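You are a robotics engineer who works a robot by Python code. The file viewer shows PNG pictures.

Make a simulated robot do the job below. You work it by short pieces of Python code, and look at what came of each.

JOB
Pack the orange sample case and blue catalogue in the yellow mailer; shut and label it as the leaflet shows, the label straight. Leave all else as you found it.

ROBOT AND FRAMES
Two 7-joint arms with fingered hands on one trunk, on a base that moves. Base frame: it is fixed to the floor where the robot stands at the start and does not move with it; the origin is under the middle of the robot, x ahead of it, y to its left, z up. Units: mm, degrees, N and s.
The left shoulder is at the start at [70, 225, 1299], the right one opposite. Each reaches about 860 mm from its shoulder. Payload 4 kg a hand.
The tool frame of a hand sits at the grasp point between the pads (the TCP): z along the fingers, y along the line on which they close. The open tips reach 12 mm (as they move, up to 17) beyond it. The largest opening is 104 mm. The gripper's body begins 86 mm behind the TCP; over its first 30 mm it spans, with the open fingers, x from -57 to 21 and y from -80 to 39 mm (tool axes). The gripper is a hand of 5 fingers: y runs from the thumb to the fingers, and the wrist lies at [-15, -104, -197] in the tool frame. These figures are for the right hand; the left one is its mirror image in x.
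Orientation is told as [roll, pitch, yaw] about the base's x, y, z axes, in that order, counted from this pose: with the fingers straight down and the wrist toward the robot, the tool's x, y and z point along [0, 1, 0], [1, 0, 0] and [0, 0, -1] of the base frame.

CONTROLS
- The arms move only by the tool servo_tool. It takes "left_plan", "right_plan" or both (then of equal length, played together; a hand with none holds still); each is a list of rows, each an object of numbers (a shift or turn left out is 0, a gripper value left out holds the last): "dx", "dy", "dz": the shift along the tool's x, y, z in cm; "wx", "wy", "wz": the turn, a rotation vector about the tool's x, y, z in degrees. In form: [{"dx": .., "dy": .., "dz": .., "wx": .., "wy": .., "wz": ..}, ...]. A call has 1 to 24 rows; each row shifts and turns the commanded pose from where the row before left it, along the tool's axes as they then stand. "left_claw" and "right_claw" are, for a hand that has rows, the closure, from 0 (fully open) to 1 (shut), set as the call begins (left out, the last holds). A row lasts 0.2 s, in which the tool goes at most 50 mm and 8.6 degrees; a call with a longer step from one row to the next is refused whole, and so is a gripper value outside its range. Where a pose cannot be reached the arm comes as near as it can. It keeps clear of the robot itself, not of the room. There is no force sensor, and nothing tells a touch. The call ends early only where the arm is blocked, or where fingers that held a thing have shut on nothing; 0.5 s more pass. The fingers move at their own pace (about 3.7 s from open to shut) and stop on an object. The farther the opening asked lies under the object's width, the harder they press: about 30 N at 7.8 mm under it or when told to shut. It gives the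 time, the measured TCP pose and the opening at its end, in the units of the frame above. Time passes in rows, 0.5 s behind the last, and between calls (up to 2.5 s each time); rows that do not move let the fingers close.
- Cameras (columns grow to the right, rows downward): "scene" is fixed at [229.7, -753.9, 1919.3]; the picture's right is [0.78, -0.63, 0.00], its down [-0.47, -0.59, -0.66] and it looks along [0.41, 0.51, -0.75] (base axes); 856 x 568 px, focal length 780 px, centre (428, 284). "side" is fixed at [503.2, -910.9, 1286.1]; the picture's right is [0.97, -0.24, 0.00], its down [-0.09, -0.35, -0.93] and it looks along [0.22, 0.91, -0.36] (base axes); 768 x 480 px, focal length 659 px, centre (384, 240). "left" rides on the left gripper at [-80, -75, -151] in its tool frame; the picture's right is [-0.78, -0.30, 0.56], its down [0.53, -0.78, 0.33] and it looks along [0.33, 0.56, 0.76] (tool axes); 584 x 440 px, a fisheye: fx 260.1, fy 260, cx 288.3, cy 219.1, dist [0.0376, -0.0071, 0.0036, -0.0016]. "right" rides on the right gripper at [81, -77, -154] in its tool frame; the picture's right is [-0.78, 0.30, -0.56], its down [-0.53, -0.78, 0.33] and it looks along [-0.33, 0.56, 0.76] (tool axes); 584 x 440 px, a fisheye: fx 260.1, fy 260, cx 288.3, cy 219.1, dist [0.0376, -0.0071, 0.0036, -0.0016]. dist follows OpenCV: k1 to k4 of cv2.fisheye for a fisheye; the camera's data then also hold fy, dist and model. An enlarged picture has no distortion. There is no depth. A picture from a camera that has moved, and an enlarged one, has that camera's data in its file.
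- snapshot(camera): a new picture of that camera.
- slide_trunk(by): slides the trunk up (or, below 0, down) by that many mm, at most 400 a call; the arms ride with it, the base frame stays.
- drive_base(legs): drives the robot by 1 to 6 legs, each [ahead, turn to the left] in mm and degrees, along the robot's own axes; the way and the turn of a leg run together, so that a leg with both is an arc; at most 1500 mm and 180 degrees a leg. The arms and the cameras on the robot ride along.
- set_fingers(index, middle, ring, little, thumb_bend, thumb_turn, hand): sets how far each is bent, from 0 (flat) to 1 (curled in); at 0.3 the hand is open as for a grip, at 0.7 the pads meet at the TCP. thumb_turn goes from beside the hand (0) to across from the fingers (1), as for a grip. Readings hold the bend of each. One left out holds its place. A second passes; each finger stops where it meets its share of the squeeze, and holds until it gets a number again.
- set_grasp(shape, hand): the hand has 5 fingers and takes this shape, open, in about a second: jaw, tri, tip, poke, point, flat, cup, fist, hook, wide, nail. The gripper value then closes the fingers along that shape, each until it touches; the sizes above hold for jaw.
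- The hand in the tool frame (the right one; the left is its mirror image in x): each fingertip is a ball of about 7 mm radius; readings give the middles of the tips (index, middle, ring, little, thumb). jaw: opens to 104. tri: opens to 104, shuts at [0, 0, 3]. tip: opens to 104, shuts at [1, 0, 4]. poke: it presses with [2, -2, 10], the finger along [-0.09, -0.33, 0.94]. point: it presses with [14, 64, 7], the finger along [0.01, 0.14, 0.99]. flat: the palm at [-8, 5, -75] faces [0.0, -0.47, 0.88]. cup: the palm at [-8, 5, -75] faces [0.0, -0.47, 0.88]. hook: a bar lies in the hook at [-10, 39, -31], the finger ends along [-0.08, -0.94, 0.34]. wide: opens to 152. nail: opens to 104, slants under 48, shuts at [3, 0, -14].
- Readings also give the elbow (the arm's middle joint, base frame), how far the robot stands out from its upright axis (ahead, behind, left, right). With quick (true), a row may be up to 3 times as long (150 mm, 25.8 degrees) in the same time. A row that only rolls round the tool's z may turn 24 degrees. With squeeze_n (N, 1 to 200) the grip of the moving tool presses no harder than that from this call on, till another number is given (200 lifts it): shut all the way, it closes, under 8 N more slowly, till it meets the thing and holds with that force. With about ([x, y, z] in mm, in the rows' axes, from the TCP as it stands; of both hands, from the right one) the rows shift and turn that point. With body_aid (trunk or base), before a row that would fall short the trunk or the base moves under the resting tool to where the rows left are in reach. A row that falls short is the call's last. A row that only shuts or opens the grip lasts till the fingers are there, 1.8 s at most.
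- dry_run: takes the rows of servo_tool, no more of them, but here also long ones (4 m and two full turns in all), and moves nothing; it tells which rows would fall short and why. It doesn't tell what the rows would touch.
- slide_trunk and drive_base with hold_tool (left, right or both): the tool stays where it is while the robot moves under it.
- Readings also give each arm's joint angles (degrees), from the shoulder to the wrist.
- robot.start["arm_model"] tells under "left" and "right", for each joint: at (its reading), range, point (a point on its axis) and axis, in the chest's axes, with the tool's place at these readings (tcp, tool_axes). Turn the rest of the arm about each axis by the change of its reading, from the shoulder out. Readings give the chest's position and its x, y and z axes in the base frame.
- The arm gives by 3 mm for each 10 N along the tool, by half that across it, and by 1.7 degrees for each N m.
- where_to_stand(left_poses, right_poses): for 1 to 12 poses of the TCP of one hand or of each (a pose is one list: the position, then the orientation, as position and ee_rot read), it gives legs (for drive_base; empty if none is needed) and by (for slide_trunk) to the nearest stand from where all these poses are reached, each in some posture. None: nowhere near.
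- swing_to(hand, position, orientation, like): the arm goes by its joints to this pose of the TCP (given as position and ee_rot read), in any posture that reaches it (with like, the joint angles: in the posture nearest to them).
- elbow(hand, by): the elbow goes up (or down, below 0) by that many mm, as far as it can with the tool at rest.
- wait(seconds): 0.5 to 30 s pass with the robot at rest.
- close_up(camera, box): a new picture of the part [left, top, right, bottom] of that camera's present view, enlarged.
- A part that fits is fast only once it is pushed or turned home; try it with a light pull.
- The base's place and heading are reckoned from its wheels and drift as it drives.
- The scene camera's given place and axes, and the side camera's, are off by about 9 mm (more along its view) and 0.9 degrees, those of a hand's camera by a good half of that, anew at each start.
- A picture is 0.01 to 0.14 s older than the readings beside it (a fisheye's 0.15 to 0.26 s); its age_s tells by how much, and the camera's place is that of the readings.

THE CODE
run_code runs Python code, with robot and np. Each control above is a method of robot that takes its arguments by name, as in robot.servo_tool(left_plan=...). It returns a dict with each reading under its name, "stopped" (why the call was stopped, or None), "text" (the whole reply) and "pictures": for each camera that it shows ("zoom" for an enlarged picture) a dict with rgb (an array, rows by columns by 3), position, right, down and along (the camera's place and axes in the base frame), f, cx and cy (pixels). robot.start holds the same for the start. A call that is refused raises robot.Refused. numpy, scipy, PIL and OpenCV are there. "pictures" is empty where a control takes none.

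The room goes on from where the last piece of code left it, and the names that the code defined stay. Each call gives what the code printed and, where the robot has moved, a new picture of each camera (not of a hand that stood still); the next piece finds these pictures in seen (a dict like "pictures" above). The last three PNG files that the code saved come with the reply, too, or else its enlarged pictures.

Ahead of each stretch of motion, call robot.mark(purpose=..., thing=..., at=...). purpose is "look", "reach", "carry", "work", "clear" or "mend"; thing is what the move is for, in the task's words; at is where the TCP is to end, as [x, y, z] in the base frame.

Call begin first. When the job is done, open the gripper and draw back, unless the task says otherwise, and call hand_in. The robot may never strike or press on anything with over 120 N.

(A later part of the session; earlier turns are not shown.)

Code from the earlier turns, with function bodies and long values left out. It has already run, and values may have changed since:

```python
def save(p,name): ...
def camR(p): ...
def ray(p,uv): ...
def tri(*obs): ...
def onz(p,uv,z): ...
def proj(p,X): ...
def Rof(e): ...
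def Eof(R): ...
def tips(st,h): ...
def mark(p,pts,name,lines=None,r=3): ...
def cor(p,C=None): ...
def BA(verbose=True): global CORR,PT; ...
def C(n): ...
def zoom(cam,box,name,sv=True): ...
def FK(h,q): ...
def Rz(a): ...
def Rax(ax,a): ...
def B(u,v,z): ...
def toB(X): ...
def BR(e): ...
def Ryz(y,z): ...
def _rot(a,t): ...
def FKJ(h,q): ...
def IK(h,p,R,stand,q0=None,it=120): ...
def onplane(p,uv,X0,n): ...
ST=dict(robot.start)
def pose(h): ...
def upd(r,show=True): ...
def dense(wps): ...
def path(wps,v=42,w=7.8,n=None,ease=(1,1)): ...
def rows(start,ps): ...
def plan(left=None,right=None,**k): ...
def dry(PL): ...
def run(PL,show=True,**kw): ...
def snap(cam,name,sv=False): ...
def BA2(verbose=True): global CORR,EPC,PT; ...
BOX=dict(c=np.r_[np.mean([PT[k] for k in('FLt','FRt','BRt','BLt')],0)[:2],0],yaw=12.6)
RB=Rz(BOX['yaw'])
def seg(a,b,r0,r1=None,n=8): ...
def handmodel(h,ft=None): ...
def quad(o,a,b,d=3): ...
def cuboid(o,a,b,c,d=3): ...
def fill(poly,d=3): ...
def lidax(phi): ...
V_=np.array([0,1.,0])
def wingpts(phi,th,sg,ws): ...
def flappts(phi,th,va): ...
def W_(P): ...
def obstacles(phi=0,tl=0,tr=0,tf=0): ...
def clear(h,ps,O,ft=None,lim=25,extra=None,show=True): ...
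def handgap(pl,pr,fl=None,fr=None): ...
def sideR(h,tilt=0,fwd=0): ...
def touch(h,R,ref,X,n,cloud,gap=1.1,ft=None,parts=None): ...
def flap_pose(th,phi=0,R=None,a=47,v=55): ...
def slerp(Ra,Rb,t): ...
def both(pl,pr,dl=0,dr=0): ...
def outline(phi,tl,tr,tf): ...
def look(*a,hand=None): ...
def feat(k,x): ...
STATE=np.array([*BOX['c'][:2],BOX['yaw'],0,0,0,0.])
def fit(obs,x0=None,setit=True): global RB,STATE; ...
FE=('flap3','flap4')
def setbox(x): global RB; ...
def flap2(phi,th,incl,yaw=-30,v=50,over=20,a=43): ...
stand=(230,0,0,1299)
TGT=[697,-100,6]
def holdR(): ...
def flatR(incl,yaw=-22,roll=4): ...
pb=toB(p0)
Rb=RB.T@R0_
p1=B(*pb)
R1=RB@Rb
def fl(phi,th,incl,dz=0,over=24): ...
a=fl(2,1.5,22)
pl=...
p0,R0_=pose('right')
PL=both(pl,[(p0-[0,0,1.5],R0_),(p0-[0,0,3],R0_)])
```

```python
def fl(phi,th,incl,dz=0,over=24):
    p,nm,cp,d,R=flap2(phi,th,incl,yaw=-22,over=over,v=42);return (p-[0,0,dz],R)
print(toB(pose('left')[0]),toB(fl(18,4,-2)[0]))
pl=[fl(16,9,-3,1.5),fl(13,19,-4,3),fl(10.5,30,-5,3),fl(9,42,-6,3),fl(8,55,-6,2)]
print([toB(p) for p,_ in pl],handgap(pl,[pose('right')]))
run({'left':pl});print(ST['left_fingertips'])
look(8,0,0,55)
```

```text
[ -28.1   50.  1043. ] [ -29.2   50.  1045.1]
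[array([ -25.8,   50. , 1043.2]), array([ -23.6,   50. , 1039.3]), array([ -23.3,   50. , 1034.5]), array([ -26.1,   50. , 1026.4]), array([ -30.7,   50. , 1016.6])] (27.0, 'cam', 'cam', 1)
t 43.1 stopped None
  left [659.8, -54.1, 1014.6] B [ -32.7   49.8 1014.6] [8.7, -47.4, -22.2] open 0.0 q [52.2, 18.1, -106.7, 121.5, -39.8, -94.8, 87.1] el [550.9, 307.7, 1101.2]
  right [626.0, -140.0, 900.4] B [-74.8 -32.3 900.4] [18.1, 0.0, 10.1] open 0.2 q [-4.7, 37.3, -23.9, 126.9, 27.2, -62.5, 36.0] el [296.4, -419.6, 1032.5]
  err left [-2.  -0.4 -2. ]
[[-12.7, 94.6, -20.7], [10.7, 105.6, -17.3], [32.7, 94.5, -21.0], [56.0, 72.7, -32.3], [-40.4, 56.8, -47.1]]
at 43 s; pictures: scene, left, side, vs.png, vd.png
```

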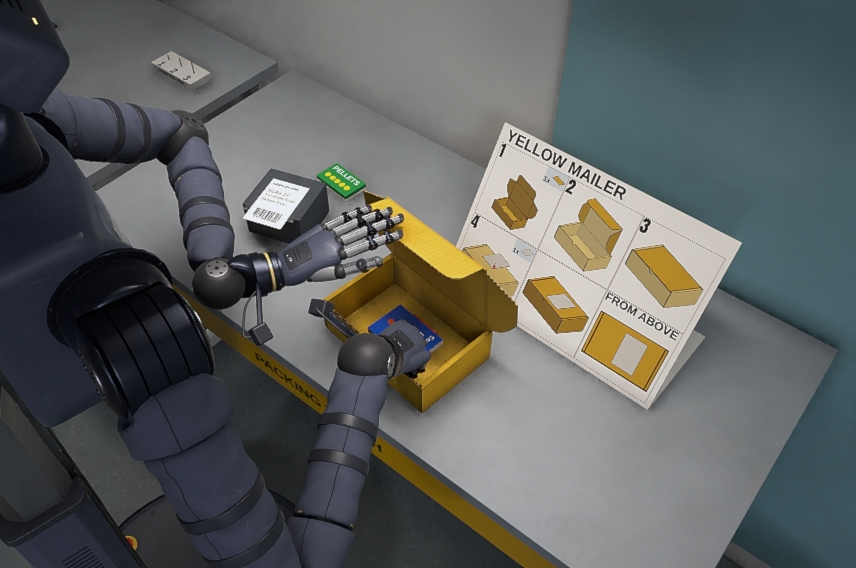

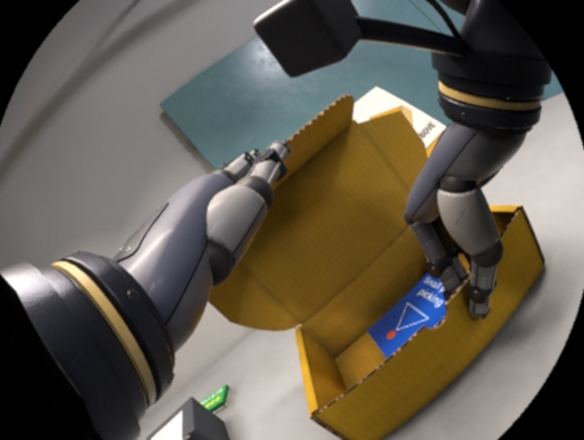

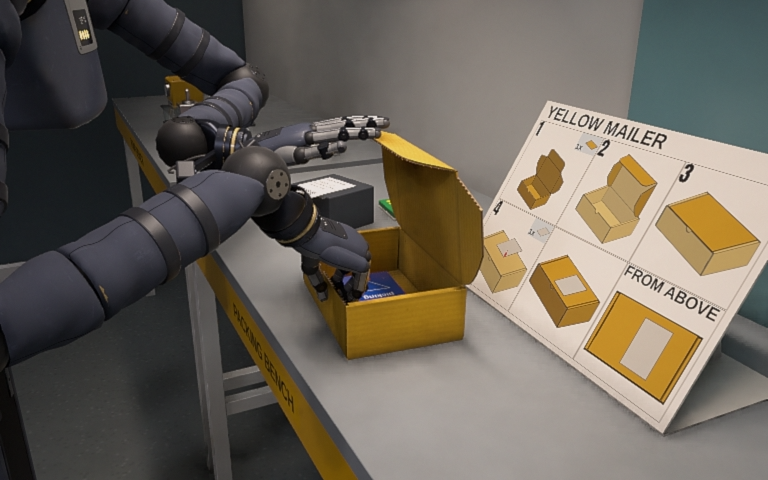

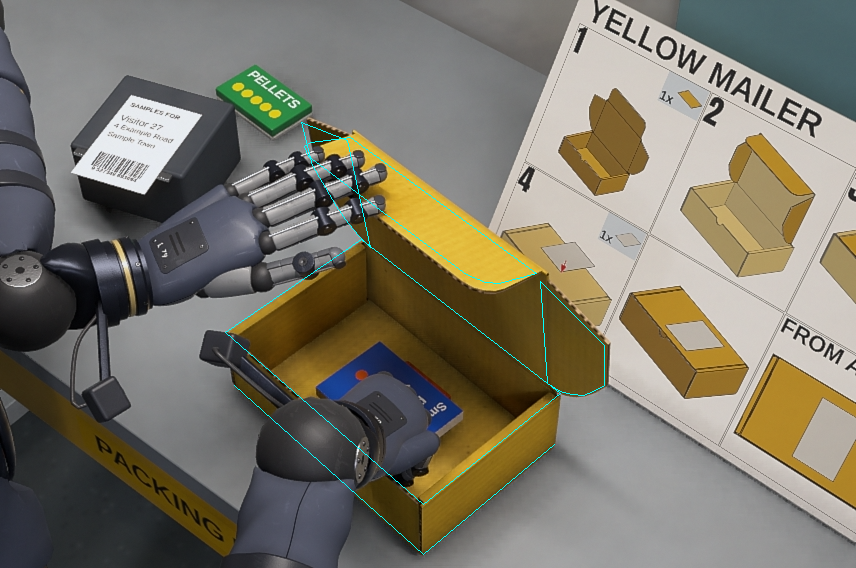

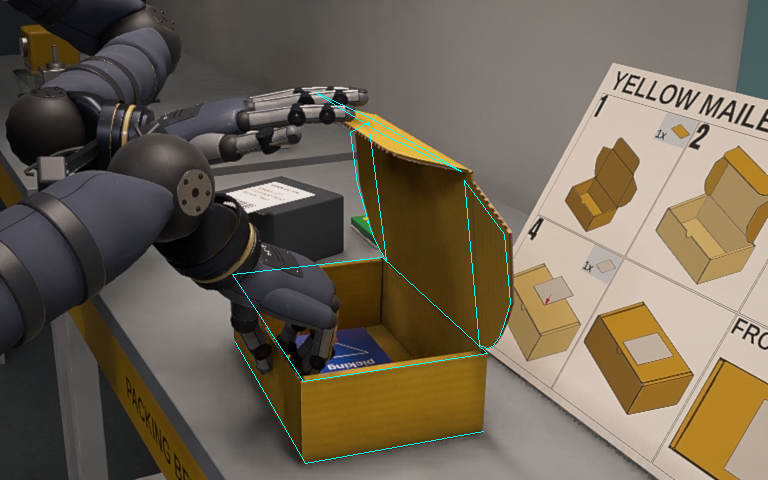

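```python
ftF=np.array(ST['left_fingertips']);print(toB(tips(ST,'left')))
base=[('FRt','vs',422,503),('FRb','vs',424,553),('BRt','vs',559,395),('FRt','vd',304,380),('FRb','vd',307,463),('BRt','vd',486,352),('BLt','vs',361,240)]
fit(base+[('lidTR','vd',470,171),('lidTL','vs',353,131),('wingL','vs',304,119),('wingR','vd',512,233),('wingR','vs',610,344),(FE,'vd',365,140),(FE,'vs',420,252)],x0=[*STATE[:3],5,0,0,65])
print(flappts(STATE[3],STATE[6],[40,63]))
for s in [(5.5,66,-6),(5.5,78,-6),(5,92,-6),(4.5,105,-6),(4,116,-6)]:
    p,nm,cp,d,R=flap2(*s,yaw=-22,over=24,v=42);print(s,toB(p),nm,toB(cp))
```

```text
[[   4.5   12.4 1096.8]
 [  22.    29.9 1105. ]
 [  20.7   54.5 1101.6]
 [   8.1   85.3 1095.5]
 [ -47.     4.2 1083.8]]
state [ 697.4 -101.1    5.6    5.8    1.4   -0.6   71.1] res [1.5 1.  1.8 1.2 2.  1.5 0.7 0.6 1.  0.9 0.6 2.  0.  0.1]
[[  -0.1   40.  1085. ]]
(5.5, 66, -6) [ -29.1   50.2 1017.2] index [   1.9   13.8 1091. ]
(5.5, 78, -6) [ -32.    50.2 1004.2] index [  -1.    13.8 1078. ]
(5, 92, -6) [-30.8  50.2 991.3] little [   9.8   84.  1064.3]
(4.5, 105, -6) [-26.6  50.2 980.6] little [  16.7   84.  1054. ]
(4, 116, -6) [-20.9  50.2 974.1] ring [  37.5   54.  1054.6]
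at 43 s; pictures: none, as the robot has not moved
```

```python
pl=[fl(6,80,-6,1),fl(6,93,-6,1),fl(6,105,-6,1),fl(6,114,-6,1),fl(6,118,-6,1)]
print(handgap(pl,[pose('right')]))
run({'left':pl});print(toB(tips(ST,'left')))
look(6,0,0,118)
```

```text
(46.5, 'cam', 'cam', 0)
t 44.7 stopped None
  left [665.8, -53.1, 970.0] B [-26.8  50.8 970. ] [9.2, -46.8, -22.7] open 95.9 q [49.9, 18.4, -108.9, 114.8, -42.2, -90.9, 92.1] el [537.2, 308.5, 1088.8]
  right [626.1, -140.1, 900.4] B [-74.8 -31.9 900.4] [18.1, 0.1, 10.1] open 0.2 q [-4.6, 37.3, -23.9, 127.0, 27.2, -62.7, 36.1] el [293.1, -418.7, 1029.6]
  err left [-2.8  0.3 -1.3]
[[   9.7   14.4 1054.4]
 [  27.4   29.8 1062.5]
 [  27.1   54.6 1061.9]
 [  13.2   84.  1055.9]
 [ -40.7    4.5 1038.8]]
at 45 s; pictures: scene, left, side, vs.png, vd.png
```

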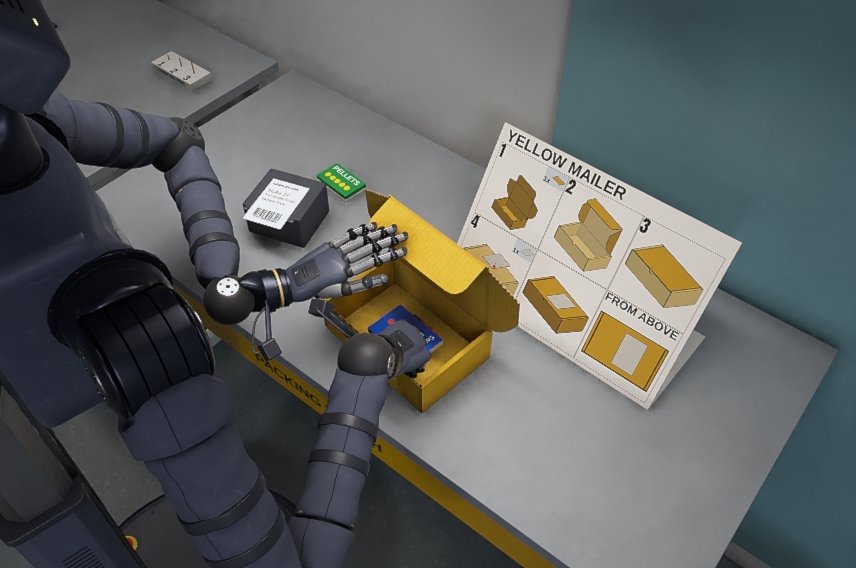

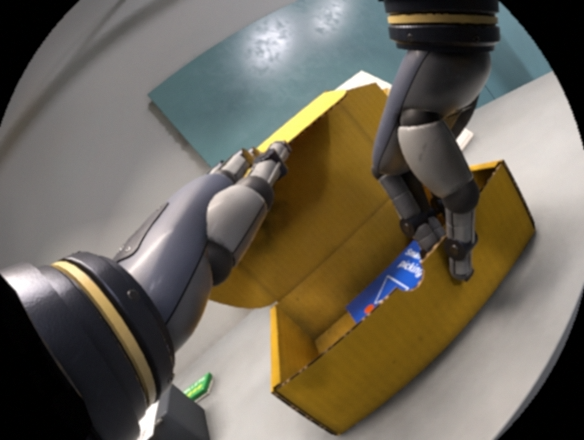

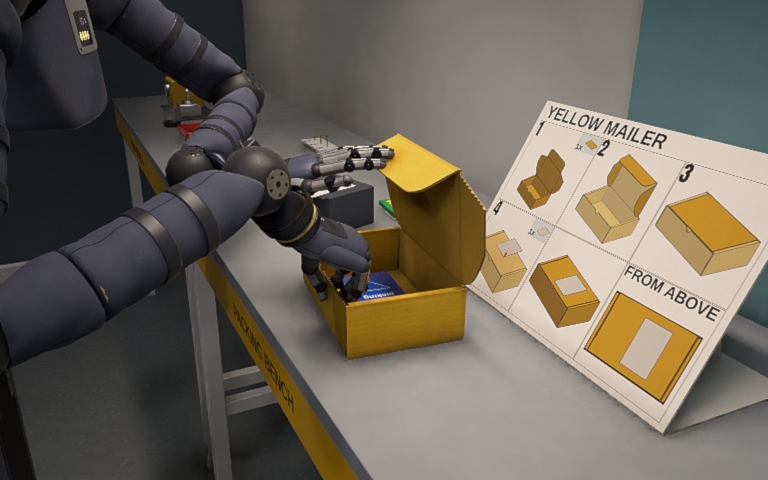

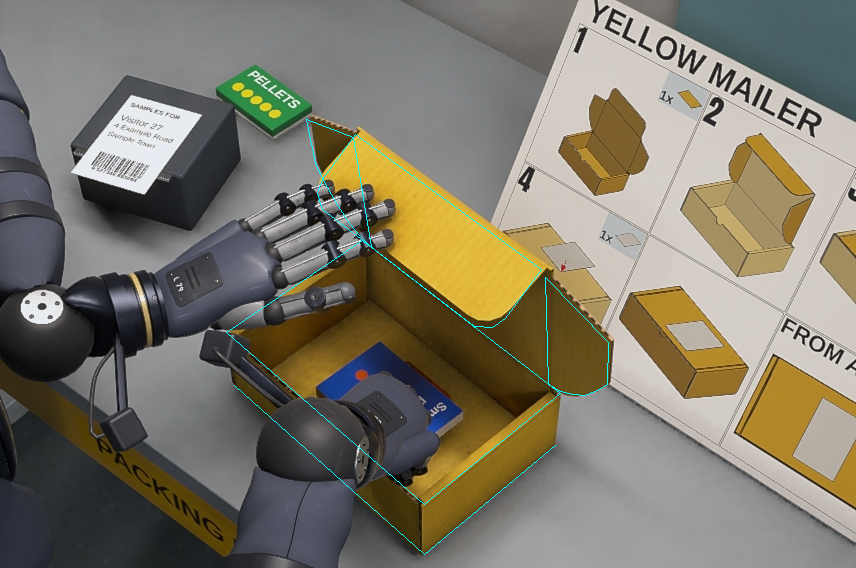

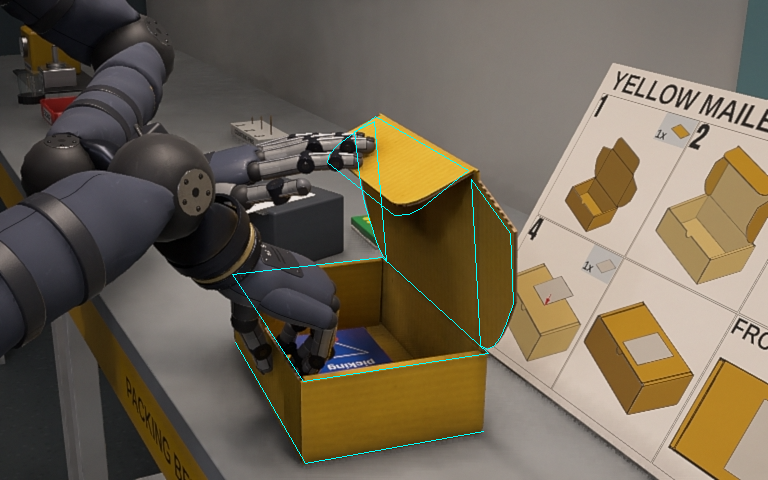

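```python
fit(base+[('lidTR','vd',477,170),('lidTL','vs',358,127),('lidTL','vd',381,114),('wingL','vs',307,116),('wingR','vd',516,232),('wingR','vs',613,342),(FE,'vd',380,195),(FE,'vs',440,295)],x0=[*STATE[:3],5,0,0,115])
p0,R0_=pose('left')
run({'left':[(p0+RB@[2,0,-3],R0_),(p0+RB@[3,0,-5.5],R0_)]},show=False)
zoom('side',[350,110,500,230],'w1');print(toB(tips(ST,'left')))
p0,R0_=pose('left');p1=p0+RB@[-12,8,24]
robot.mark(purpose='clear',thing='front flap of the yellow mailer',at=p1.tolist())
run({'left':[(p0+RB@[-5,0,10],R0_),(p1,R0_)]})
look(4,0,0,105)
```

```text
state [ 697.6 -101.1    5.5    3.8    2.4    0.3  116.5] res [1.4 1.2 1.7 1.2 2.1 1.5 1.2 0.3 0.5 1.5 1.6 0.5 2.3 0.1 2.4]
  err left [ 3.  -0.5 -0.8]
[[  15.3   12.7 1048.9]
 [  32.5   28.8 1058.1]
 [  31.1   54.1 1057.1]
 [  19.    83.  1049.5]
 [ -35.1    3.6 1032.5]]
t 46.5 stopped None
  left [660.7, -47.1, 986.4] B [-31.6  57.2 986.4] [9.5, -46.4, -23.0] open 95.9 q [50.8, 19.5, -108.7, 118.8, -41.3, -92.7, 89.8] el [542.0, 315.7, 1096.2]
  right [626.1, -140.1, 900.4] B [-74.9 -32.1 900.4] [18.2, 0.1, 10.1] open 0.2 q [-4.7, 37.2, -24.0, 126.9, 27.2, -62.5, 36.0] el [292.8, -414.8, 1030.4]
  err left [ 1.6 -0.6 -1.3]
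at 47 s; pictures: scene, left, side, w1.png, vs.png, vd.png
```

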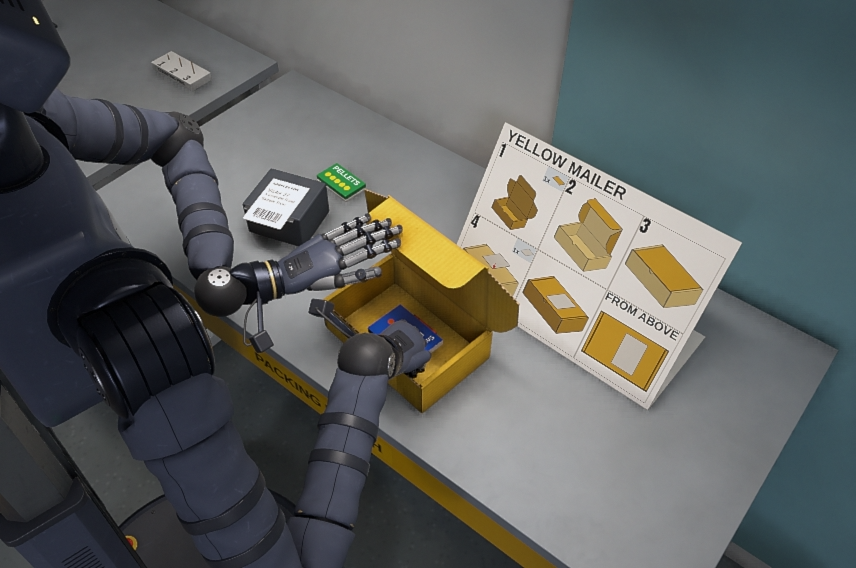

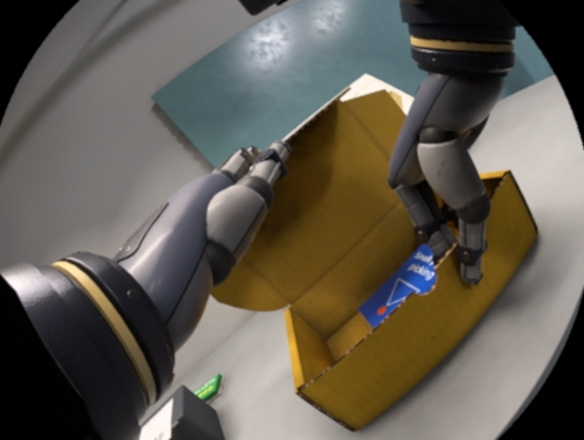

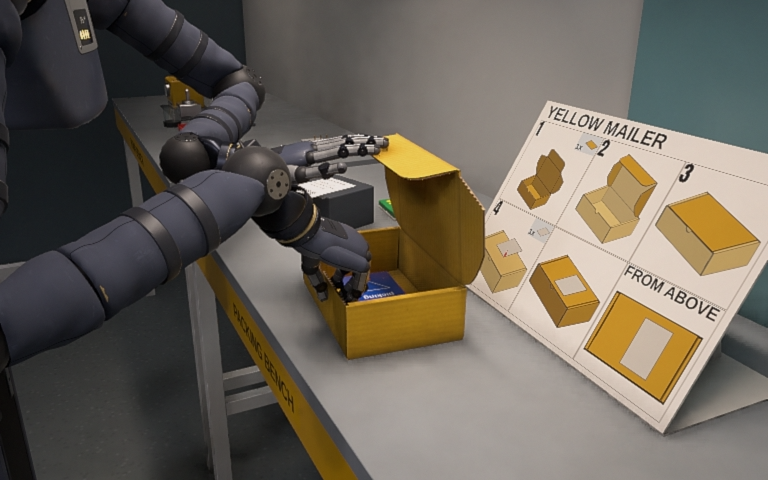

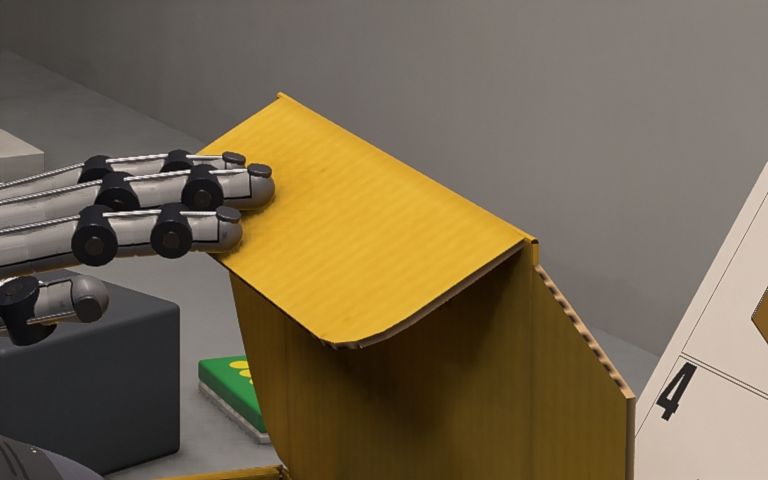

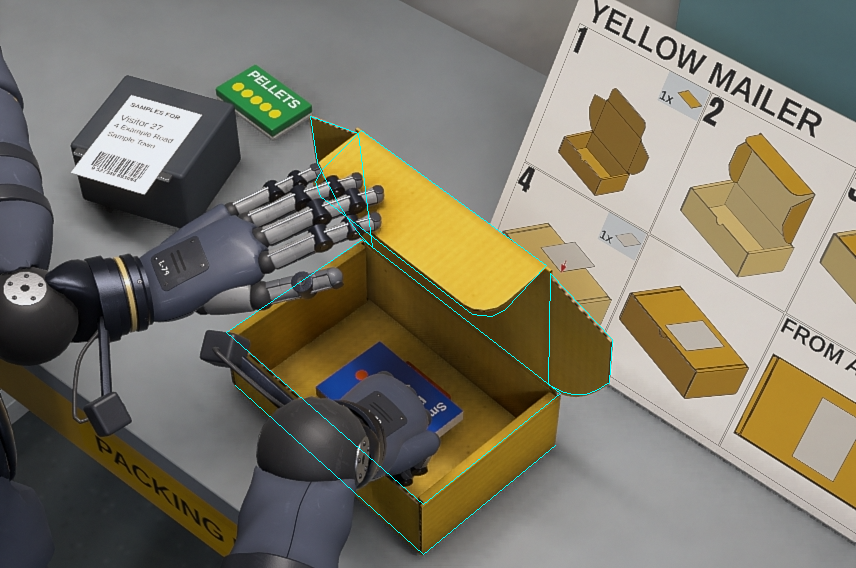

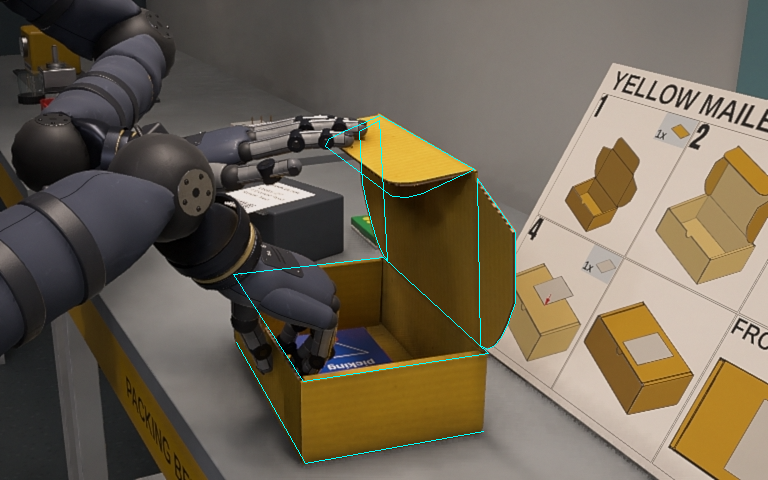

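```python
fit(base+[('lidTR','w1',537,240),('lidTL','w1',280,93),('wingR','w1',630,400),(FE,'w1',250,283),(FE,'w1',320,340)],setit=False)
fit(base+[('lidTR','vd',475,170),('lidTL','vs',356,128),('lidTL','vd',378,114),('wingR','vd',515,233),(FE,'vd',360,162),(FE,'vs',420,268)])
print(toB(tips(ST,'left')),flappts(STATE[3],STATE[6],[40,63]))
zoom('side',[340,110,450,190],'w1');zoom('right',[200,0,584,150],'w2');snap('right','w3',True)
```

```text
state [ 697.3 -100.9    5.7    2.3    2.4    1.4  124.9] res [1.5 0.9 1.9 1.1 1.9 1.4 0.5 0.9 0.3 0.7 0.4 0.4]
state [ 697.4 -100.9    5.6    4.2    2.4   -0.2   94. ] res [1.4 1.  1.8 1.1 1.9 1.4 0.7 0.7 0.5 0.4 0.8 0.2 0.3]
[[   4.4   18.6 1071.3]
 [  23.9   36.4 1075. ]
 [  24.5   58.6 1073.4]
 [   9.5   89.4 1072.1]
 [ -45.    10.3 1055. ]] [[   3.1   40.  1062.1]]
at 47 s; pictures: w1.png, w2.png, w3.png
```

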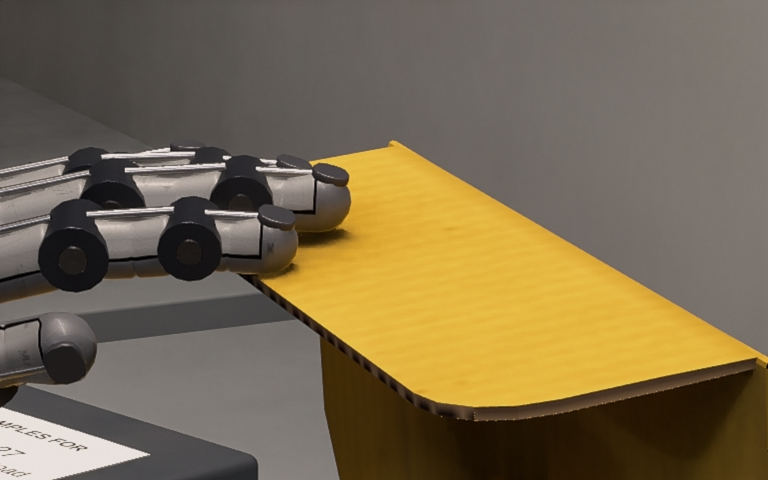

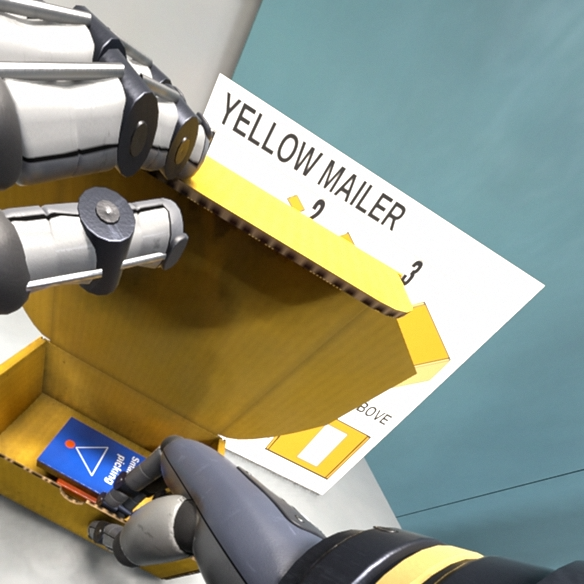

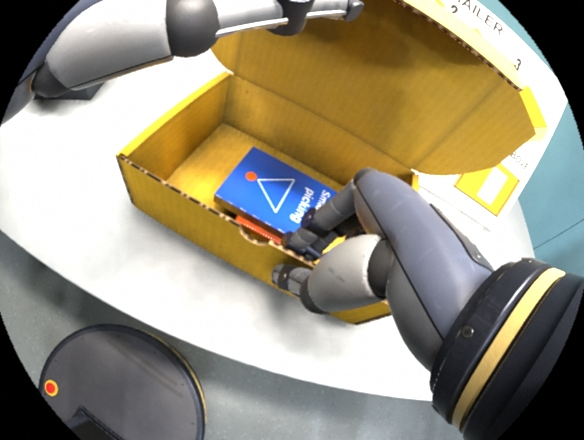

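```python
p0,R0_=pose('left');p1=p0+RB@[3,0,26]
robot.mark(purpose='clear',thing='front flap of the yellow mailer',at=p1.tolist())
run({'left':[((p0+p1)/2,R0_),(p1,R0_)]});print(toB(tips(ST,'left')))
look(4,0,0,80);zoom('side',[340,100,490,200],'w1')
```

```text
t 47.6 stopped None
  left [663.5, -46.1, 1010.7] B [ -28.4   57.8 1010.7] [9.2, -46.0, -22.6] open 95.9 q [52.2, 19.8, -106.0, 122.2, -38.7, -93.6, 86.6] el [547.6, 316.9, 1103.8]
  right [626.3, -140.0, 900.4] B [-74.6 -32.  900.4] [18.1, 0.1, 10.2] open 0.2 q [-4.7, 37.2, -24.0, 126.9, 27.2, -62.5, 36.0] el [292.8, -414.8, 1030.4]
  err left [-0.2  0.7 -1.7]
[[   9.    19.8 1095.1]
 [  27.6   36.2 1100.8]
 [  26.8   60.9 1100.1]
 [  13.1   91.1 1094. ]
 [ -41.4   11.  1079.4]]
at 48 s; pictures: scene, left, side, vs.png, vd.png, w1.png
```

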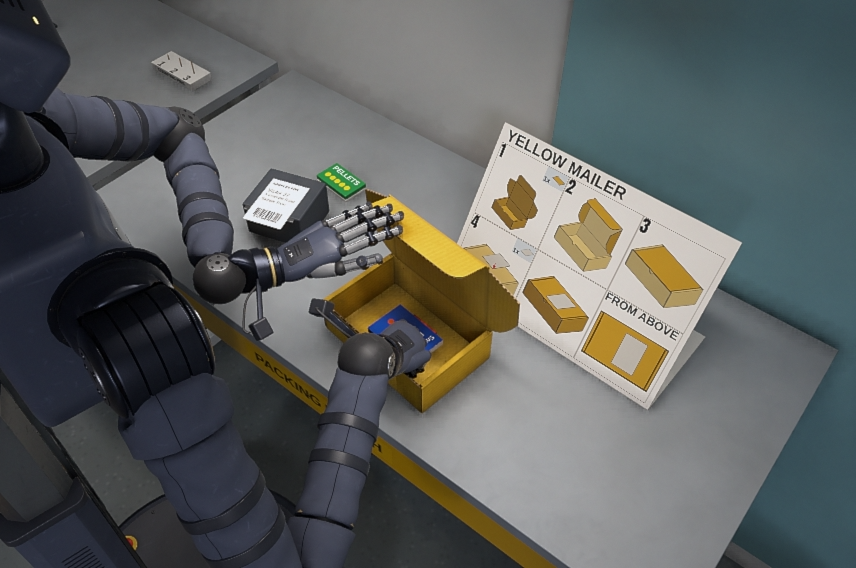

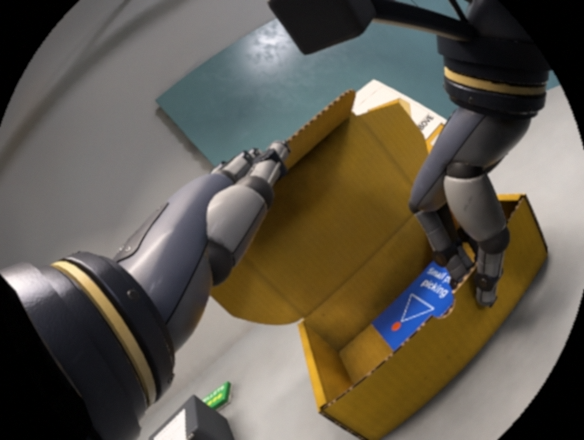

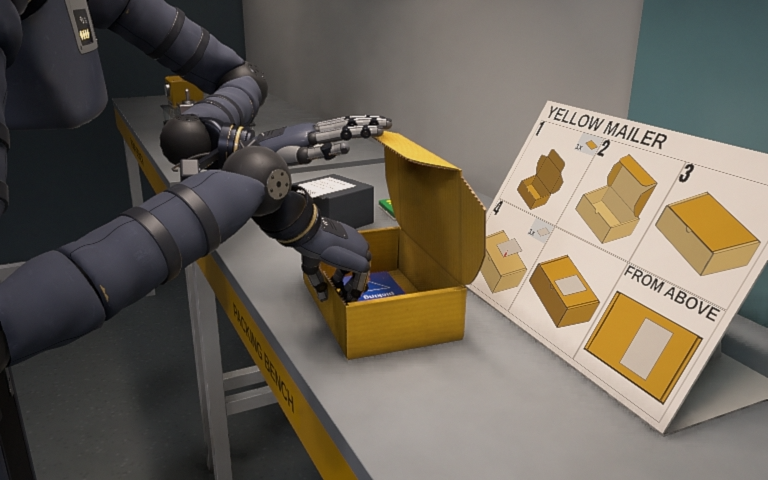

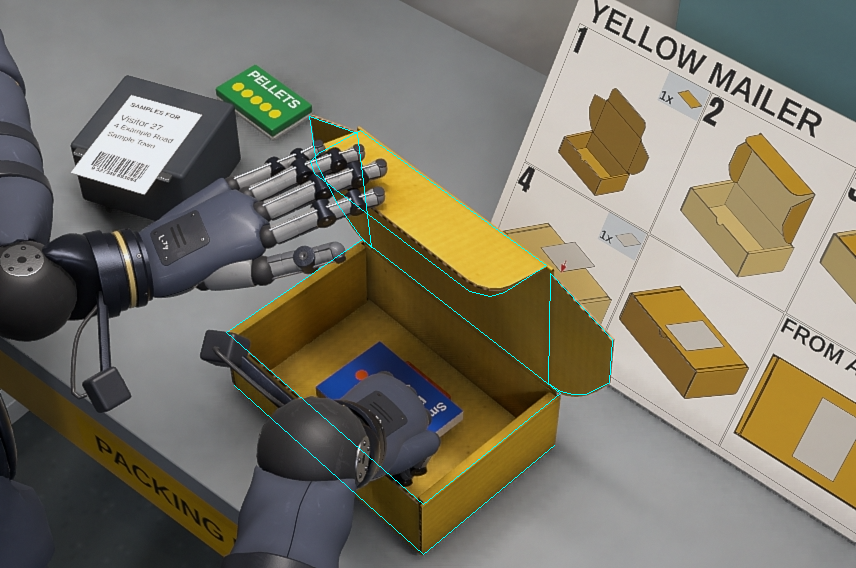

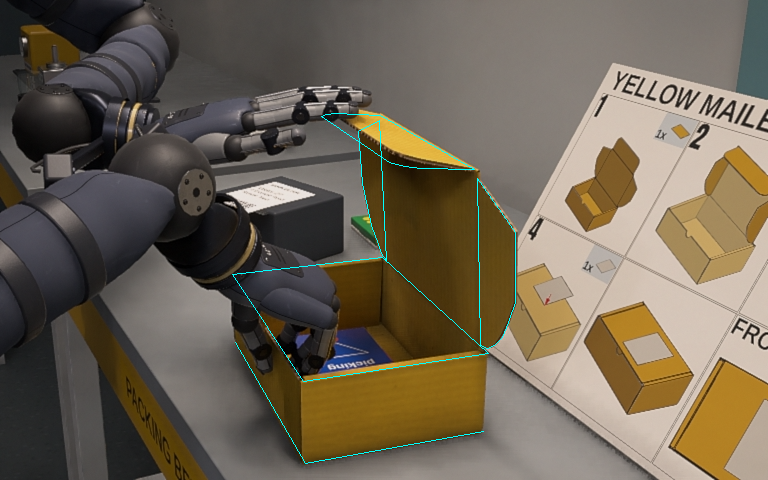

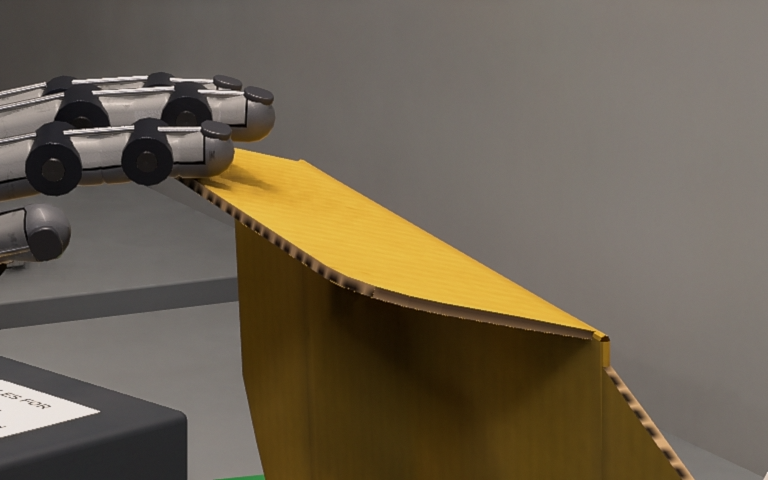

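```python
p0,R0_=pose('left');p1=p0+RB@[6,6,36]
robot.mark(purpose='clear',thing='front flap of the yellow mailer',at=p1.tolist())
run({'left':[(p0+(p1-p0)*t,R0_) for t in(.3,.7,1)]});print(toB(tips(ST,'left')))
look(4,0,0,50);zoom('side',[340,80,510,200],'w1')
```

```text
t 48.7 stopped None
  left [667.0, -41.0, 1047.5] B [ -24.4   62.6 1047.5] [9.1, -46.1, -22.6] open 95.9 q [55.5, 20.9, -103.0, 127.6, -34.4, -95.2, 83.1] el [556.0, 320.9, 1118.0]
  right [626.4, -140.3, 900.3] B [-74.5 -32.3 900.3] [18.1, 0.1, 10.2] open 0.2 q [-4.6, 37.3, -23.9, 127.0, 27.3, -62.6, 36.0] el [292.8, -414.8, 1030.4]
  err left [-1.9 -1.5  0.8]
[[  12.7   25.8 1132.4]
 [  31.5   41.1 1137.7]
 [  30.7   65.7 1137. ]
 [  17.7   94.8 1128.2]
 [ -37.6   15.9 1116.2]]
at 49 s; pictures: scene, left, side, vs.png, vd.png, w1.png
```

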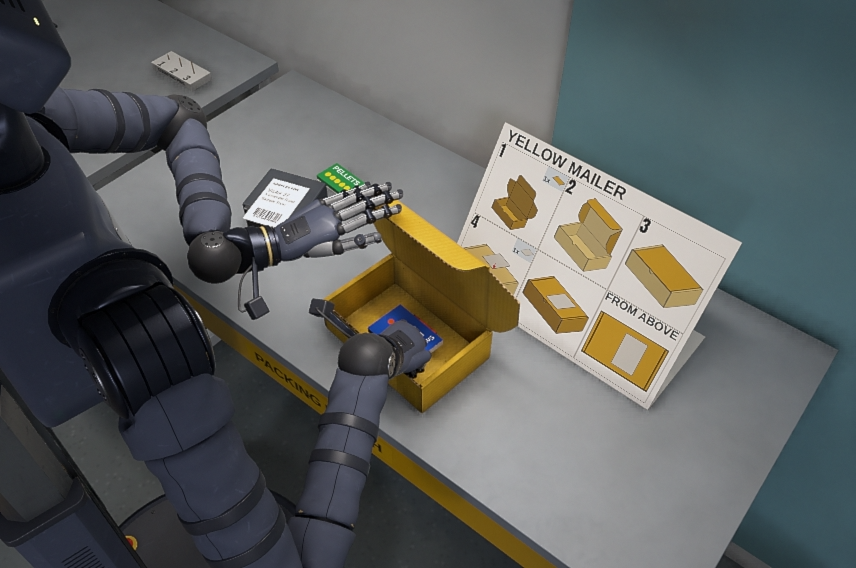

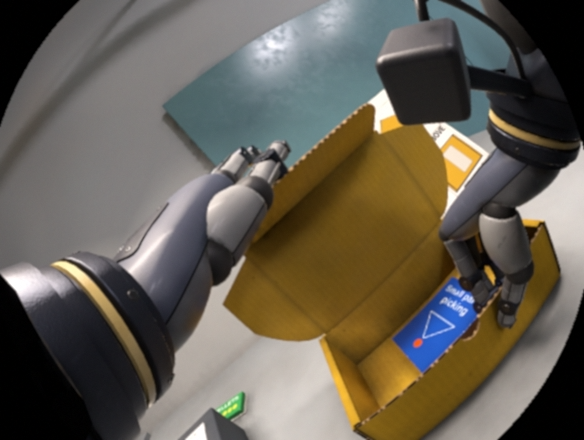

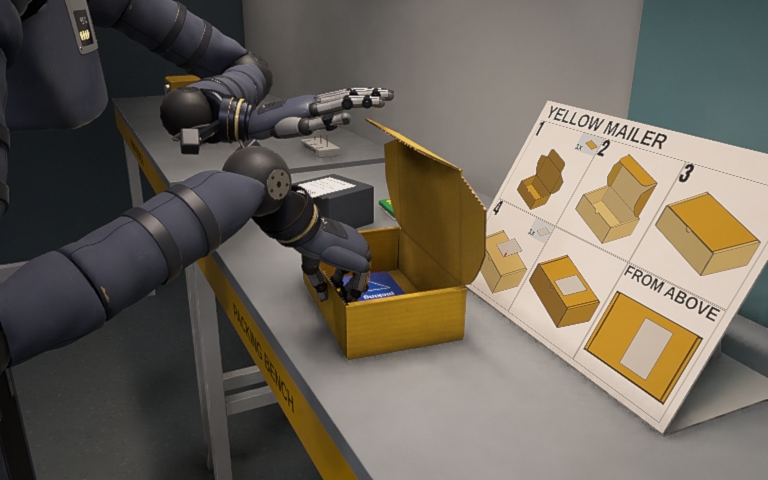

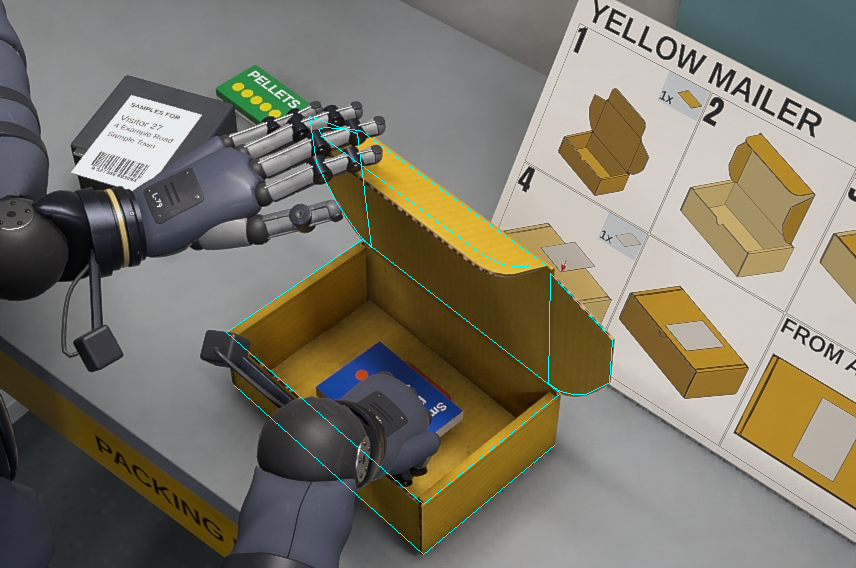

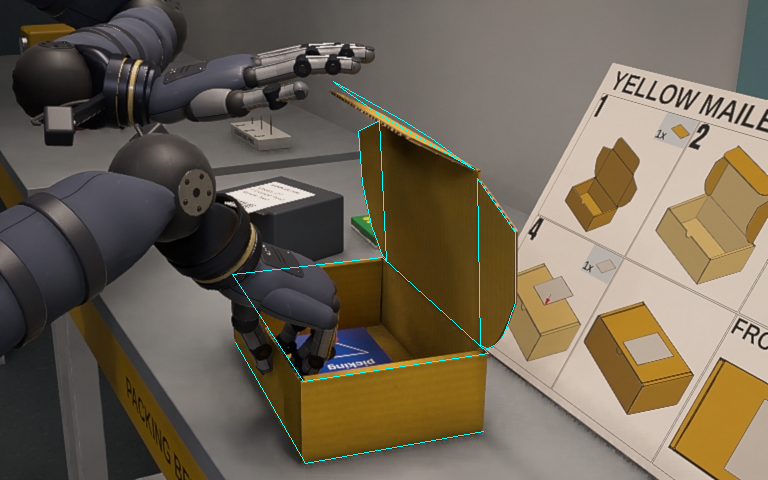

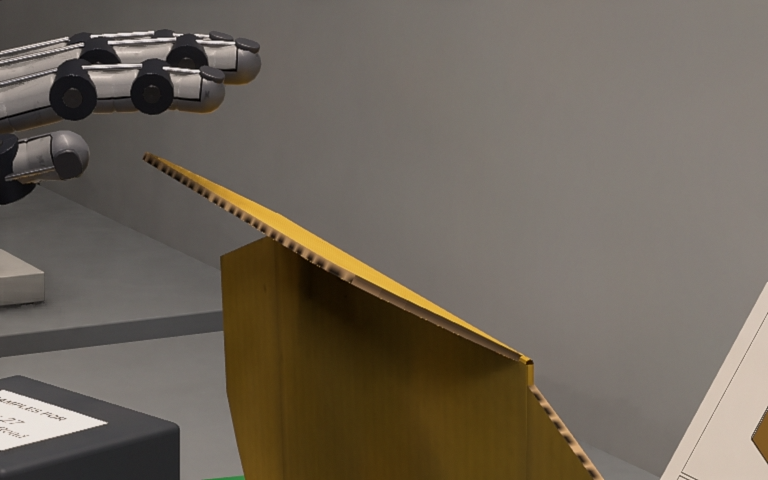

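```python
fit(base+[('lidTR','w1',533,360),('wingL','w1',221,256),(FE,'w1',160,166),(FE,'w1',330,269),(FE,'vs',420,225)])
def ftj(h,half):
    f=np.array([[-6,half,3.7],[11,half,3.8],[27.5,half+.5,0],[43,half+1,-13],[0,-half,3.3]]);return f*[1 if h=='left' else -1,1,1]
def cageR(h,phi,tilt=25,fwd=-24):
    sg=1 if h=='left' else -1
    return Rz(BOX['yaw'])@Rax([0,1,0],-phi)@Rax([1,0,0],sg*tilt)@Rz(sg*fwd)@Ryz([1,0,0],[0,-sg,0])
def wingpose(h,phi,th,w=50,s=88,off=0,rphi=None,half=33):
    sg=1 if h=='left' else -1;R=cageR(h,phi+8 if rphi is None else rphi);t=np.radians(th);sv,n=lidax(phi)
    nout=sg*np.sin(t)*V_-np.cos(t)*n
    X=W_(wingpts(phi,th,sg,[w,s]))[0]+Rz(BOX['yaw'])@nout*(8.3+off)
    return X-R@ftj(h,half)[4],R
for h in('left','right'):
    q=ST[h+'_joint angles'] if h=='right' else [20,20,-20,100,80,-60,0]
    for phi,th in[(4,0),(9,20),(10,45),(10,70),(10,92),(8,125),(30,92),(55,92)]:
        p,R=wingpose(h,phi,th,rphi=max(18,phi+8));q,e,el,m=IK(h,p,R,stand,q)
        print(h,phi,th,toB(p),np.round(q),round(e),'wrist',toB(p+R@[15 if h=='left' else -15,-104,-197]),clear(h,[(p,R)],obstacles(phi,th,th,58),ft=ftj(h,33),show=False,lim=20))
    print(toB(p+ftj(h,33)@R.T))
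```

```text
state [ 697.3 -100.8    5.7    3.     0.1   -0.2   61.6] res [1.5 0.9 2.  1.1 1.8 1.3 0.5 0.9 0.2 1.  0.  1.5]
left 4 0 [ 109.9  146.6 1015.4] [ 23.  21. -18.  90.  82. -57.   9.] 0 wrist [  71.   354.4 1087.2] {'wingL': (1.0, 'thumb', 0)}
left 9 20 [  84.9  146.4 1012.5] [ 19.  24. -19.  95.  81. -55.  12.] 0 wrist [  45.9  354.2 1084.3] {'wingL': (1.0, 'thumb', 0)}
left 10 45 [  63.5  137.8 1008.6] [ 17.  25. -20.  99.  80. -52.  14.] 0 wrist [  24.5  345.6 1080.4] {'wingL': (1.0, 'thumb', 0)}
left 10 70 [  49.1  121.5 1006. ] [ 15.  25. -23. 102.  77. -50.  17.] 0 wrist [  10.1  329.3 1077.9] {'lid': (9.3, 'index', 0), 'wingL': (1.0, 'thumb', 0)}
left 10 92 [  43.   103.1 1005. ] [ 16.  24. -26. 102.  74. -48.  19.] 0 wrist [   4.1  310.9 1076.8] {'lid': (3.1, 'index', 0), 'wingL': (1.0, 'thumb', 0)}
left 8 125 [  50.3   74.7 1007.8] [ 19.  22. -30. 100.  71. -46.  23.] 0 wrist [  11.3  282.5 1079.6] {'lid': (7.7, 'index', 0), 'wingL': (1.0, 'thumb', 0)}
left 30 92 [ 16.5 103.1 988.5] [  8.  27. -29. 107.  79. -32.  -4.] 0 wrist [ -44.7  310.9 1042.6] {'lid': (3.2, 'index', 0), 'wingL': (1.0, 'thumb', 0)}
left 55 92 [ -6.2 103.1 956.9] [ -5.  16. -19. 104.  99. -35. -60.] 0 wrist [-84.5 310.9 980.1] {'walls': (0.4, 'thumb', 0), 'lid': (3.2, 'index', 0), 'wingL': (1.0, 'thumb', 0)}
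[[  8.3  85.4 981.6]
 [ 22.   92.5 974.6]
 [ 35.  102.4 970.2]
 [ 45.8 119.5 971.2]
 [-24.4 112.5 930.8]]
right 4 0 [ 109.9 -146.6 1015.4] [ 40.  33. -17.  54. 107. -82. -21.] 0 wrist [  71.  -354.4 1087.2] {'wingR': (1.0, 'thumb', 0)}
right 9 20 [  84.9 -146.4 1012.5] [ 34.  35. -15.  62. 107. -81. -18.] 0 wrist [  45.9 -354.2 1084.3] {'wingR': (1.0, 'thumb', 0)}
right 10 45 [  63.5 -137.8 1008.6] [ 29.  36. -12.  69. 107. -80. -16.] 0 wrist [  24.5 -345.6 1080.4] {'wingR': (1.0, 'thumb', 0)}
right 10 70 [  49.1 -121.5 1006. ] [ 25.  36. -11.  75. 106. -78. -14.] 0 wrist [  10.1 -329.3 1077.9] {'lid': (9.3, 'index', 0), 'wingR': (1.0, 'thumb', 0)}
right 10 92 [  43.  -103.1 1005. ] [ 22.  35. -11.  79. 105. -76. -12.] 0 wrist [   4.1 -310.9 1076.8] {'lid': (3.1, 'index', 0), 'wingR': (1.0, 'thumb', 0)}
right 8 125 [  50.3  -74.7 1007.8] [ 23.  33. -12.  81. 102. -73.  -9.] 0 wrist [  11.3 -282.5 1079.6] {'lid': (7.7, 'index', 0), 'wingR': (1.0, 'thumb', 0)}
right 30 92 [  16.5 -103.1  988.5] [ 11.  30.   1.  85. 106. -75. -33.] 0 wrist [ -44.7 -310.9 1042.6] {'lid': (3.2, 'index', 0), 'wingR': (1.0, 'thumb', 0)}
right 55 92 [  -6.2 -103.1  956.9] [  4.  22.  10.  82. 111. -79. -65.] 0 wrist [ -84.5 -310.9  980.1] {'walls': (0.4, 'thumb', 0), 'lid': (3.2, 'index', 0), 'wingR': (1.0, 'thumb', 0)}
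[[   8.3  -85.4  981.6]
 [  22.   -92.5  974.6]
 [  35.  -102.4  970.2]
 [  45.8 -119.5  971.2]
 [ -24.4 -112.5  930.8]]
at 49 s; pictures: none, as the robot has not moved
```

```python
O1=obstacles(*STATE[3:]);RcL=cageR('left',18)
p0,R0_=pose('left');pw=wingpose('left',3,0,w=51,s=82,off=8,rphi=18)[0]
pl=path([(p0,R0_),(B(10,150,1062),slerp(R0_,RcL,.4)),(B(105,205,1020),RcL)],w=8.3)
clear('left',pl,O1);clear('left',pl[-1:],O1,ft=ftj('left',59));print(handgap(pl,[pose('right')]),toB(pw));dry({'left':pl});
```

```text
left {}
left {}
(49.8, 'cam', 'cam', 0) [ 119.8  147.6 1009.8]
11 rows; every row is in reach
left fingertips at the last pose, as now bent (base frame): [[876.0, 105.0, 1055.0], [890.0, 107.0, 1034.0], [887.0, 123.0, 1016.0], [871.0, 147.0, 999.0], [835.0, 122.0, 1085.0]]
at 49 s; pictures: scene, side
```

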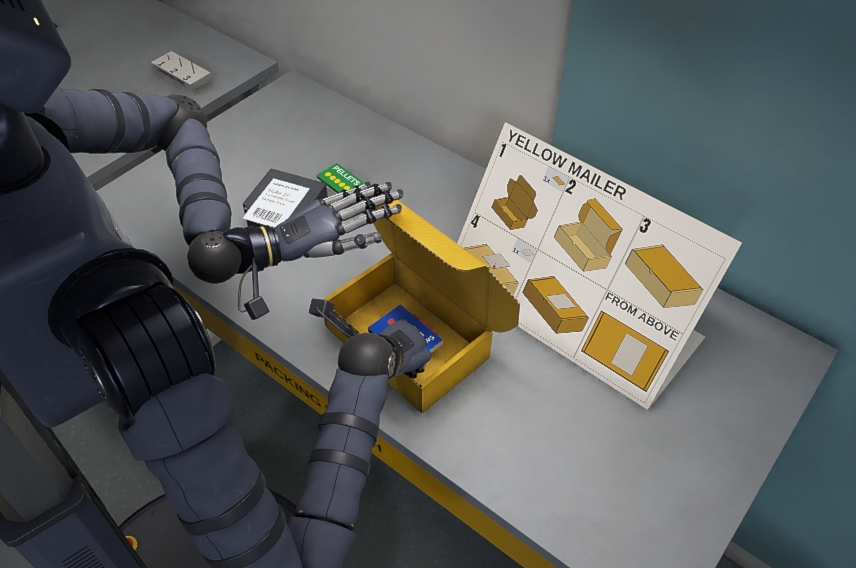

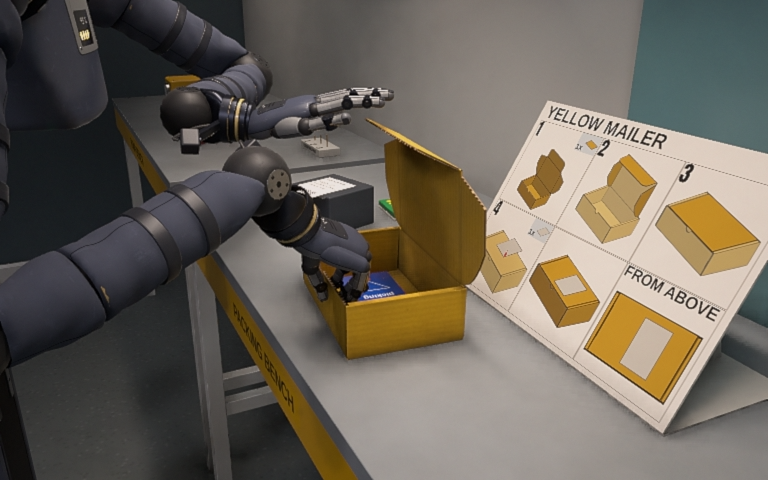

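```python
pw=wingpose('left',3,0,w=51,s=82,off=12,rphi=18)[0]
pl=path([(p0,R0_),(B(10,150,1062),slerp(R0_,RcL,.4)),(B(95,180,1025),slerp(R0_,RcL,.85)),(pw,RcL)],w=8.3)
b=clear('left',pl,O1)
assert all(v[0]>8 for v in b.values())
robot.mark(purpose='reach',thing='left side wing of the yellow mailer',at=pw.tolist())
run({'left':pl})
r=upd(robot.set_fingers(index=.5,middle=.5,ring=.5,little=.5,thumb_bend=.5,thumb_turn=1,hand='left'));print(r['left_fingertips'],r['left_bend'],toB(tips(ST,'left')))
look(*STATE[3:])
```

```text
left {}
t 51.6 stopped None
  left [806.7, 59.0, 1011.2] B [ 124.8  148.1 1011.2] [-59.9, -6.8, -16.1] open 95.9 q [77.4, 44.0, -110.1, 85.2, 20.4, 19.4, 119.8] el [541.3, 437.5, 1234.9]
  right [626.5, -140.3, 900.2] B [-74.4 -32.3 900.2] [18.2, 0.1, 10.1] open 0.2 q [-4.7, 37.2, -23.9, 126.8, 27.2, -62.4, 36.0] el [294.4, -420.7, 1034.2]
  err left [0.9 0.6 1.2]
t 52.9 stopped None
  left [806.7, 59.1, 1011.2] B [ 124.8  148.2 1011.2] [-59.8, -6.8, -16.1] open 74.9 q [77.3, 44.0, -110.1, 85.2, 20.4, 19.3, 119.8] el [541.3, 437.5, 1234.9]
  right [626.3, -140.3, 900.2] B [-74.5 -32.2 900.2] [18.1, 0.1, 10.1] open 0.2 q [-4.7, 37.2, -24.0, 126.8, 27.2, -62.5, 36.0] el [294.4, -420.7, 1034.2]
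[[-7.4, 49.7, 1.4], [10.4, 47.2, 9.7], [27.7, 44.9, 3.2], [50.0, 44.9, -14.0], [-76.6, 0.8, -28.4]] [0.38, 0.38, 0.4, 0.41, 0.69, 0.28] [[ 168.2  125.6 1022.7]
 [ 168.7  127.3 1003. ]
 [ 173.1  140.9  991.1]
 [ 184.   164.6  980.6]
 [ 111.5  138.5 1091.2]]
at 53 s; pictures: scene, left, side, vs.png, vd.png
```

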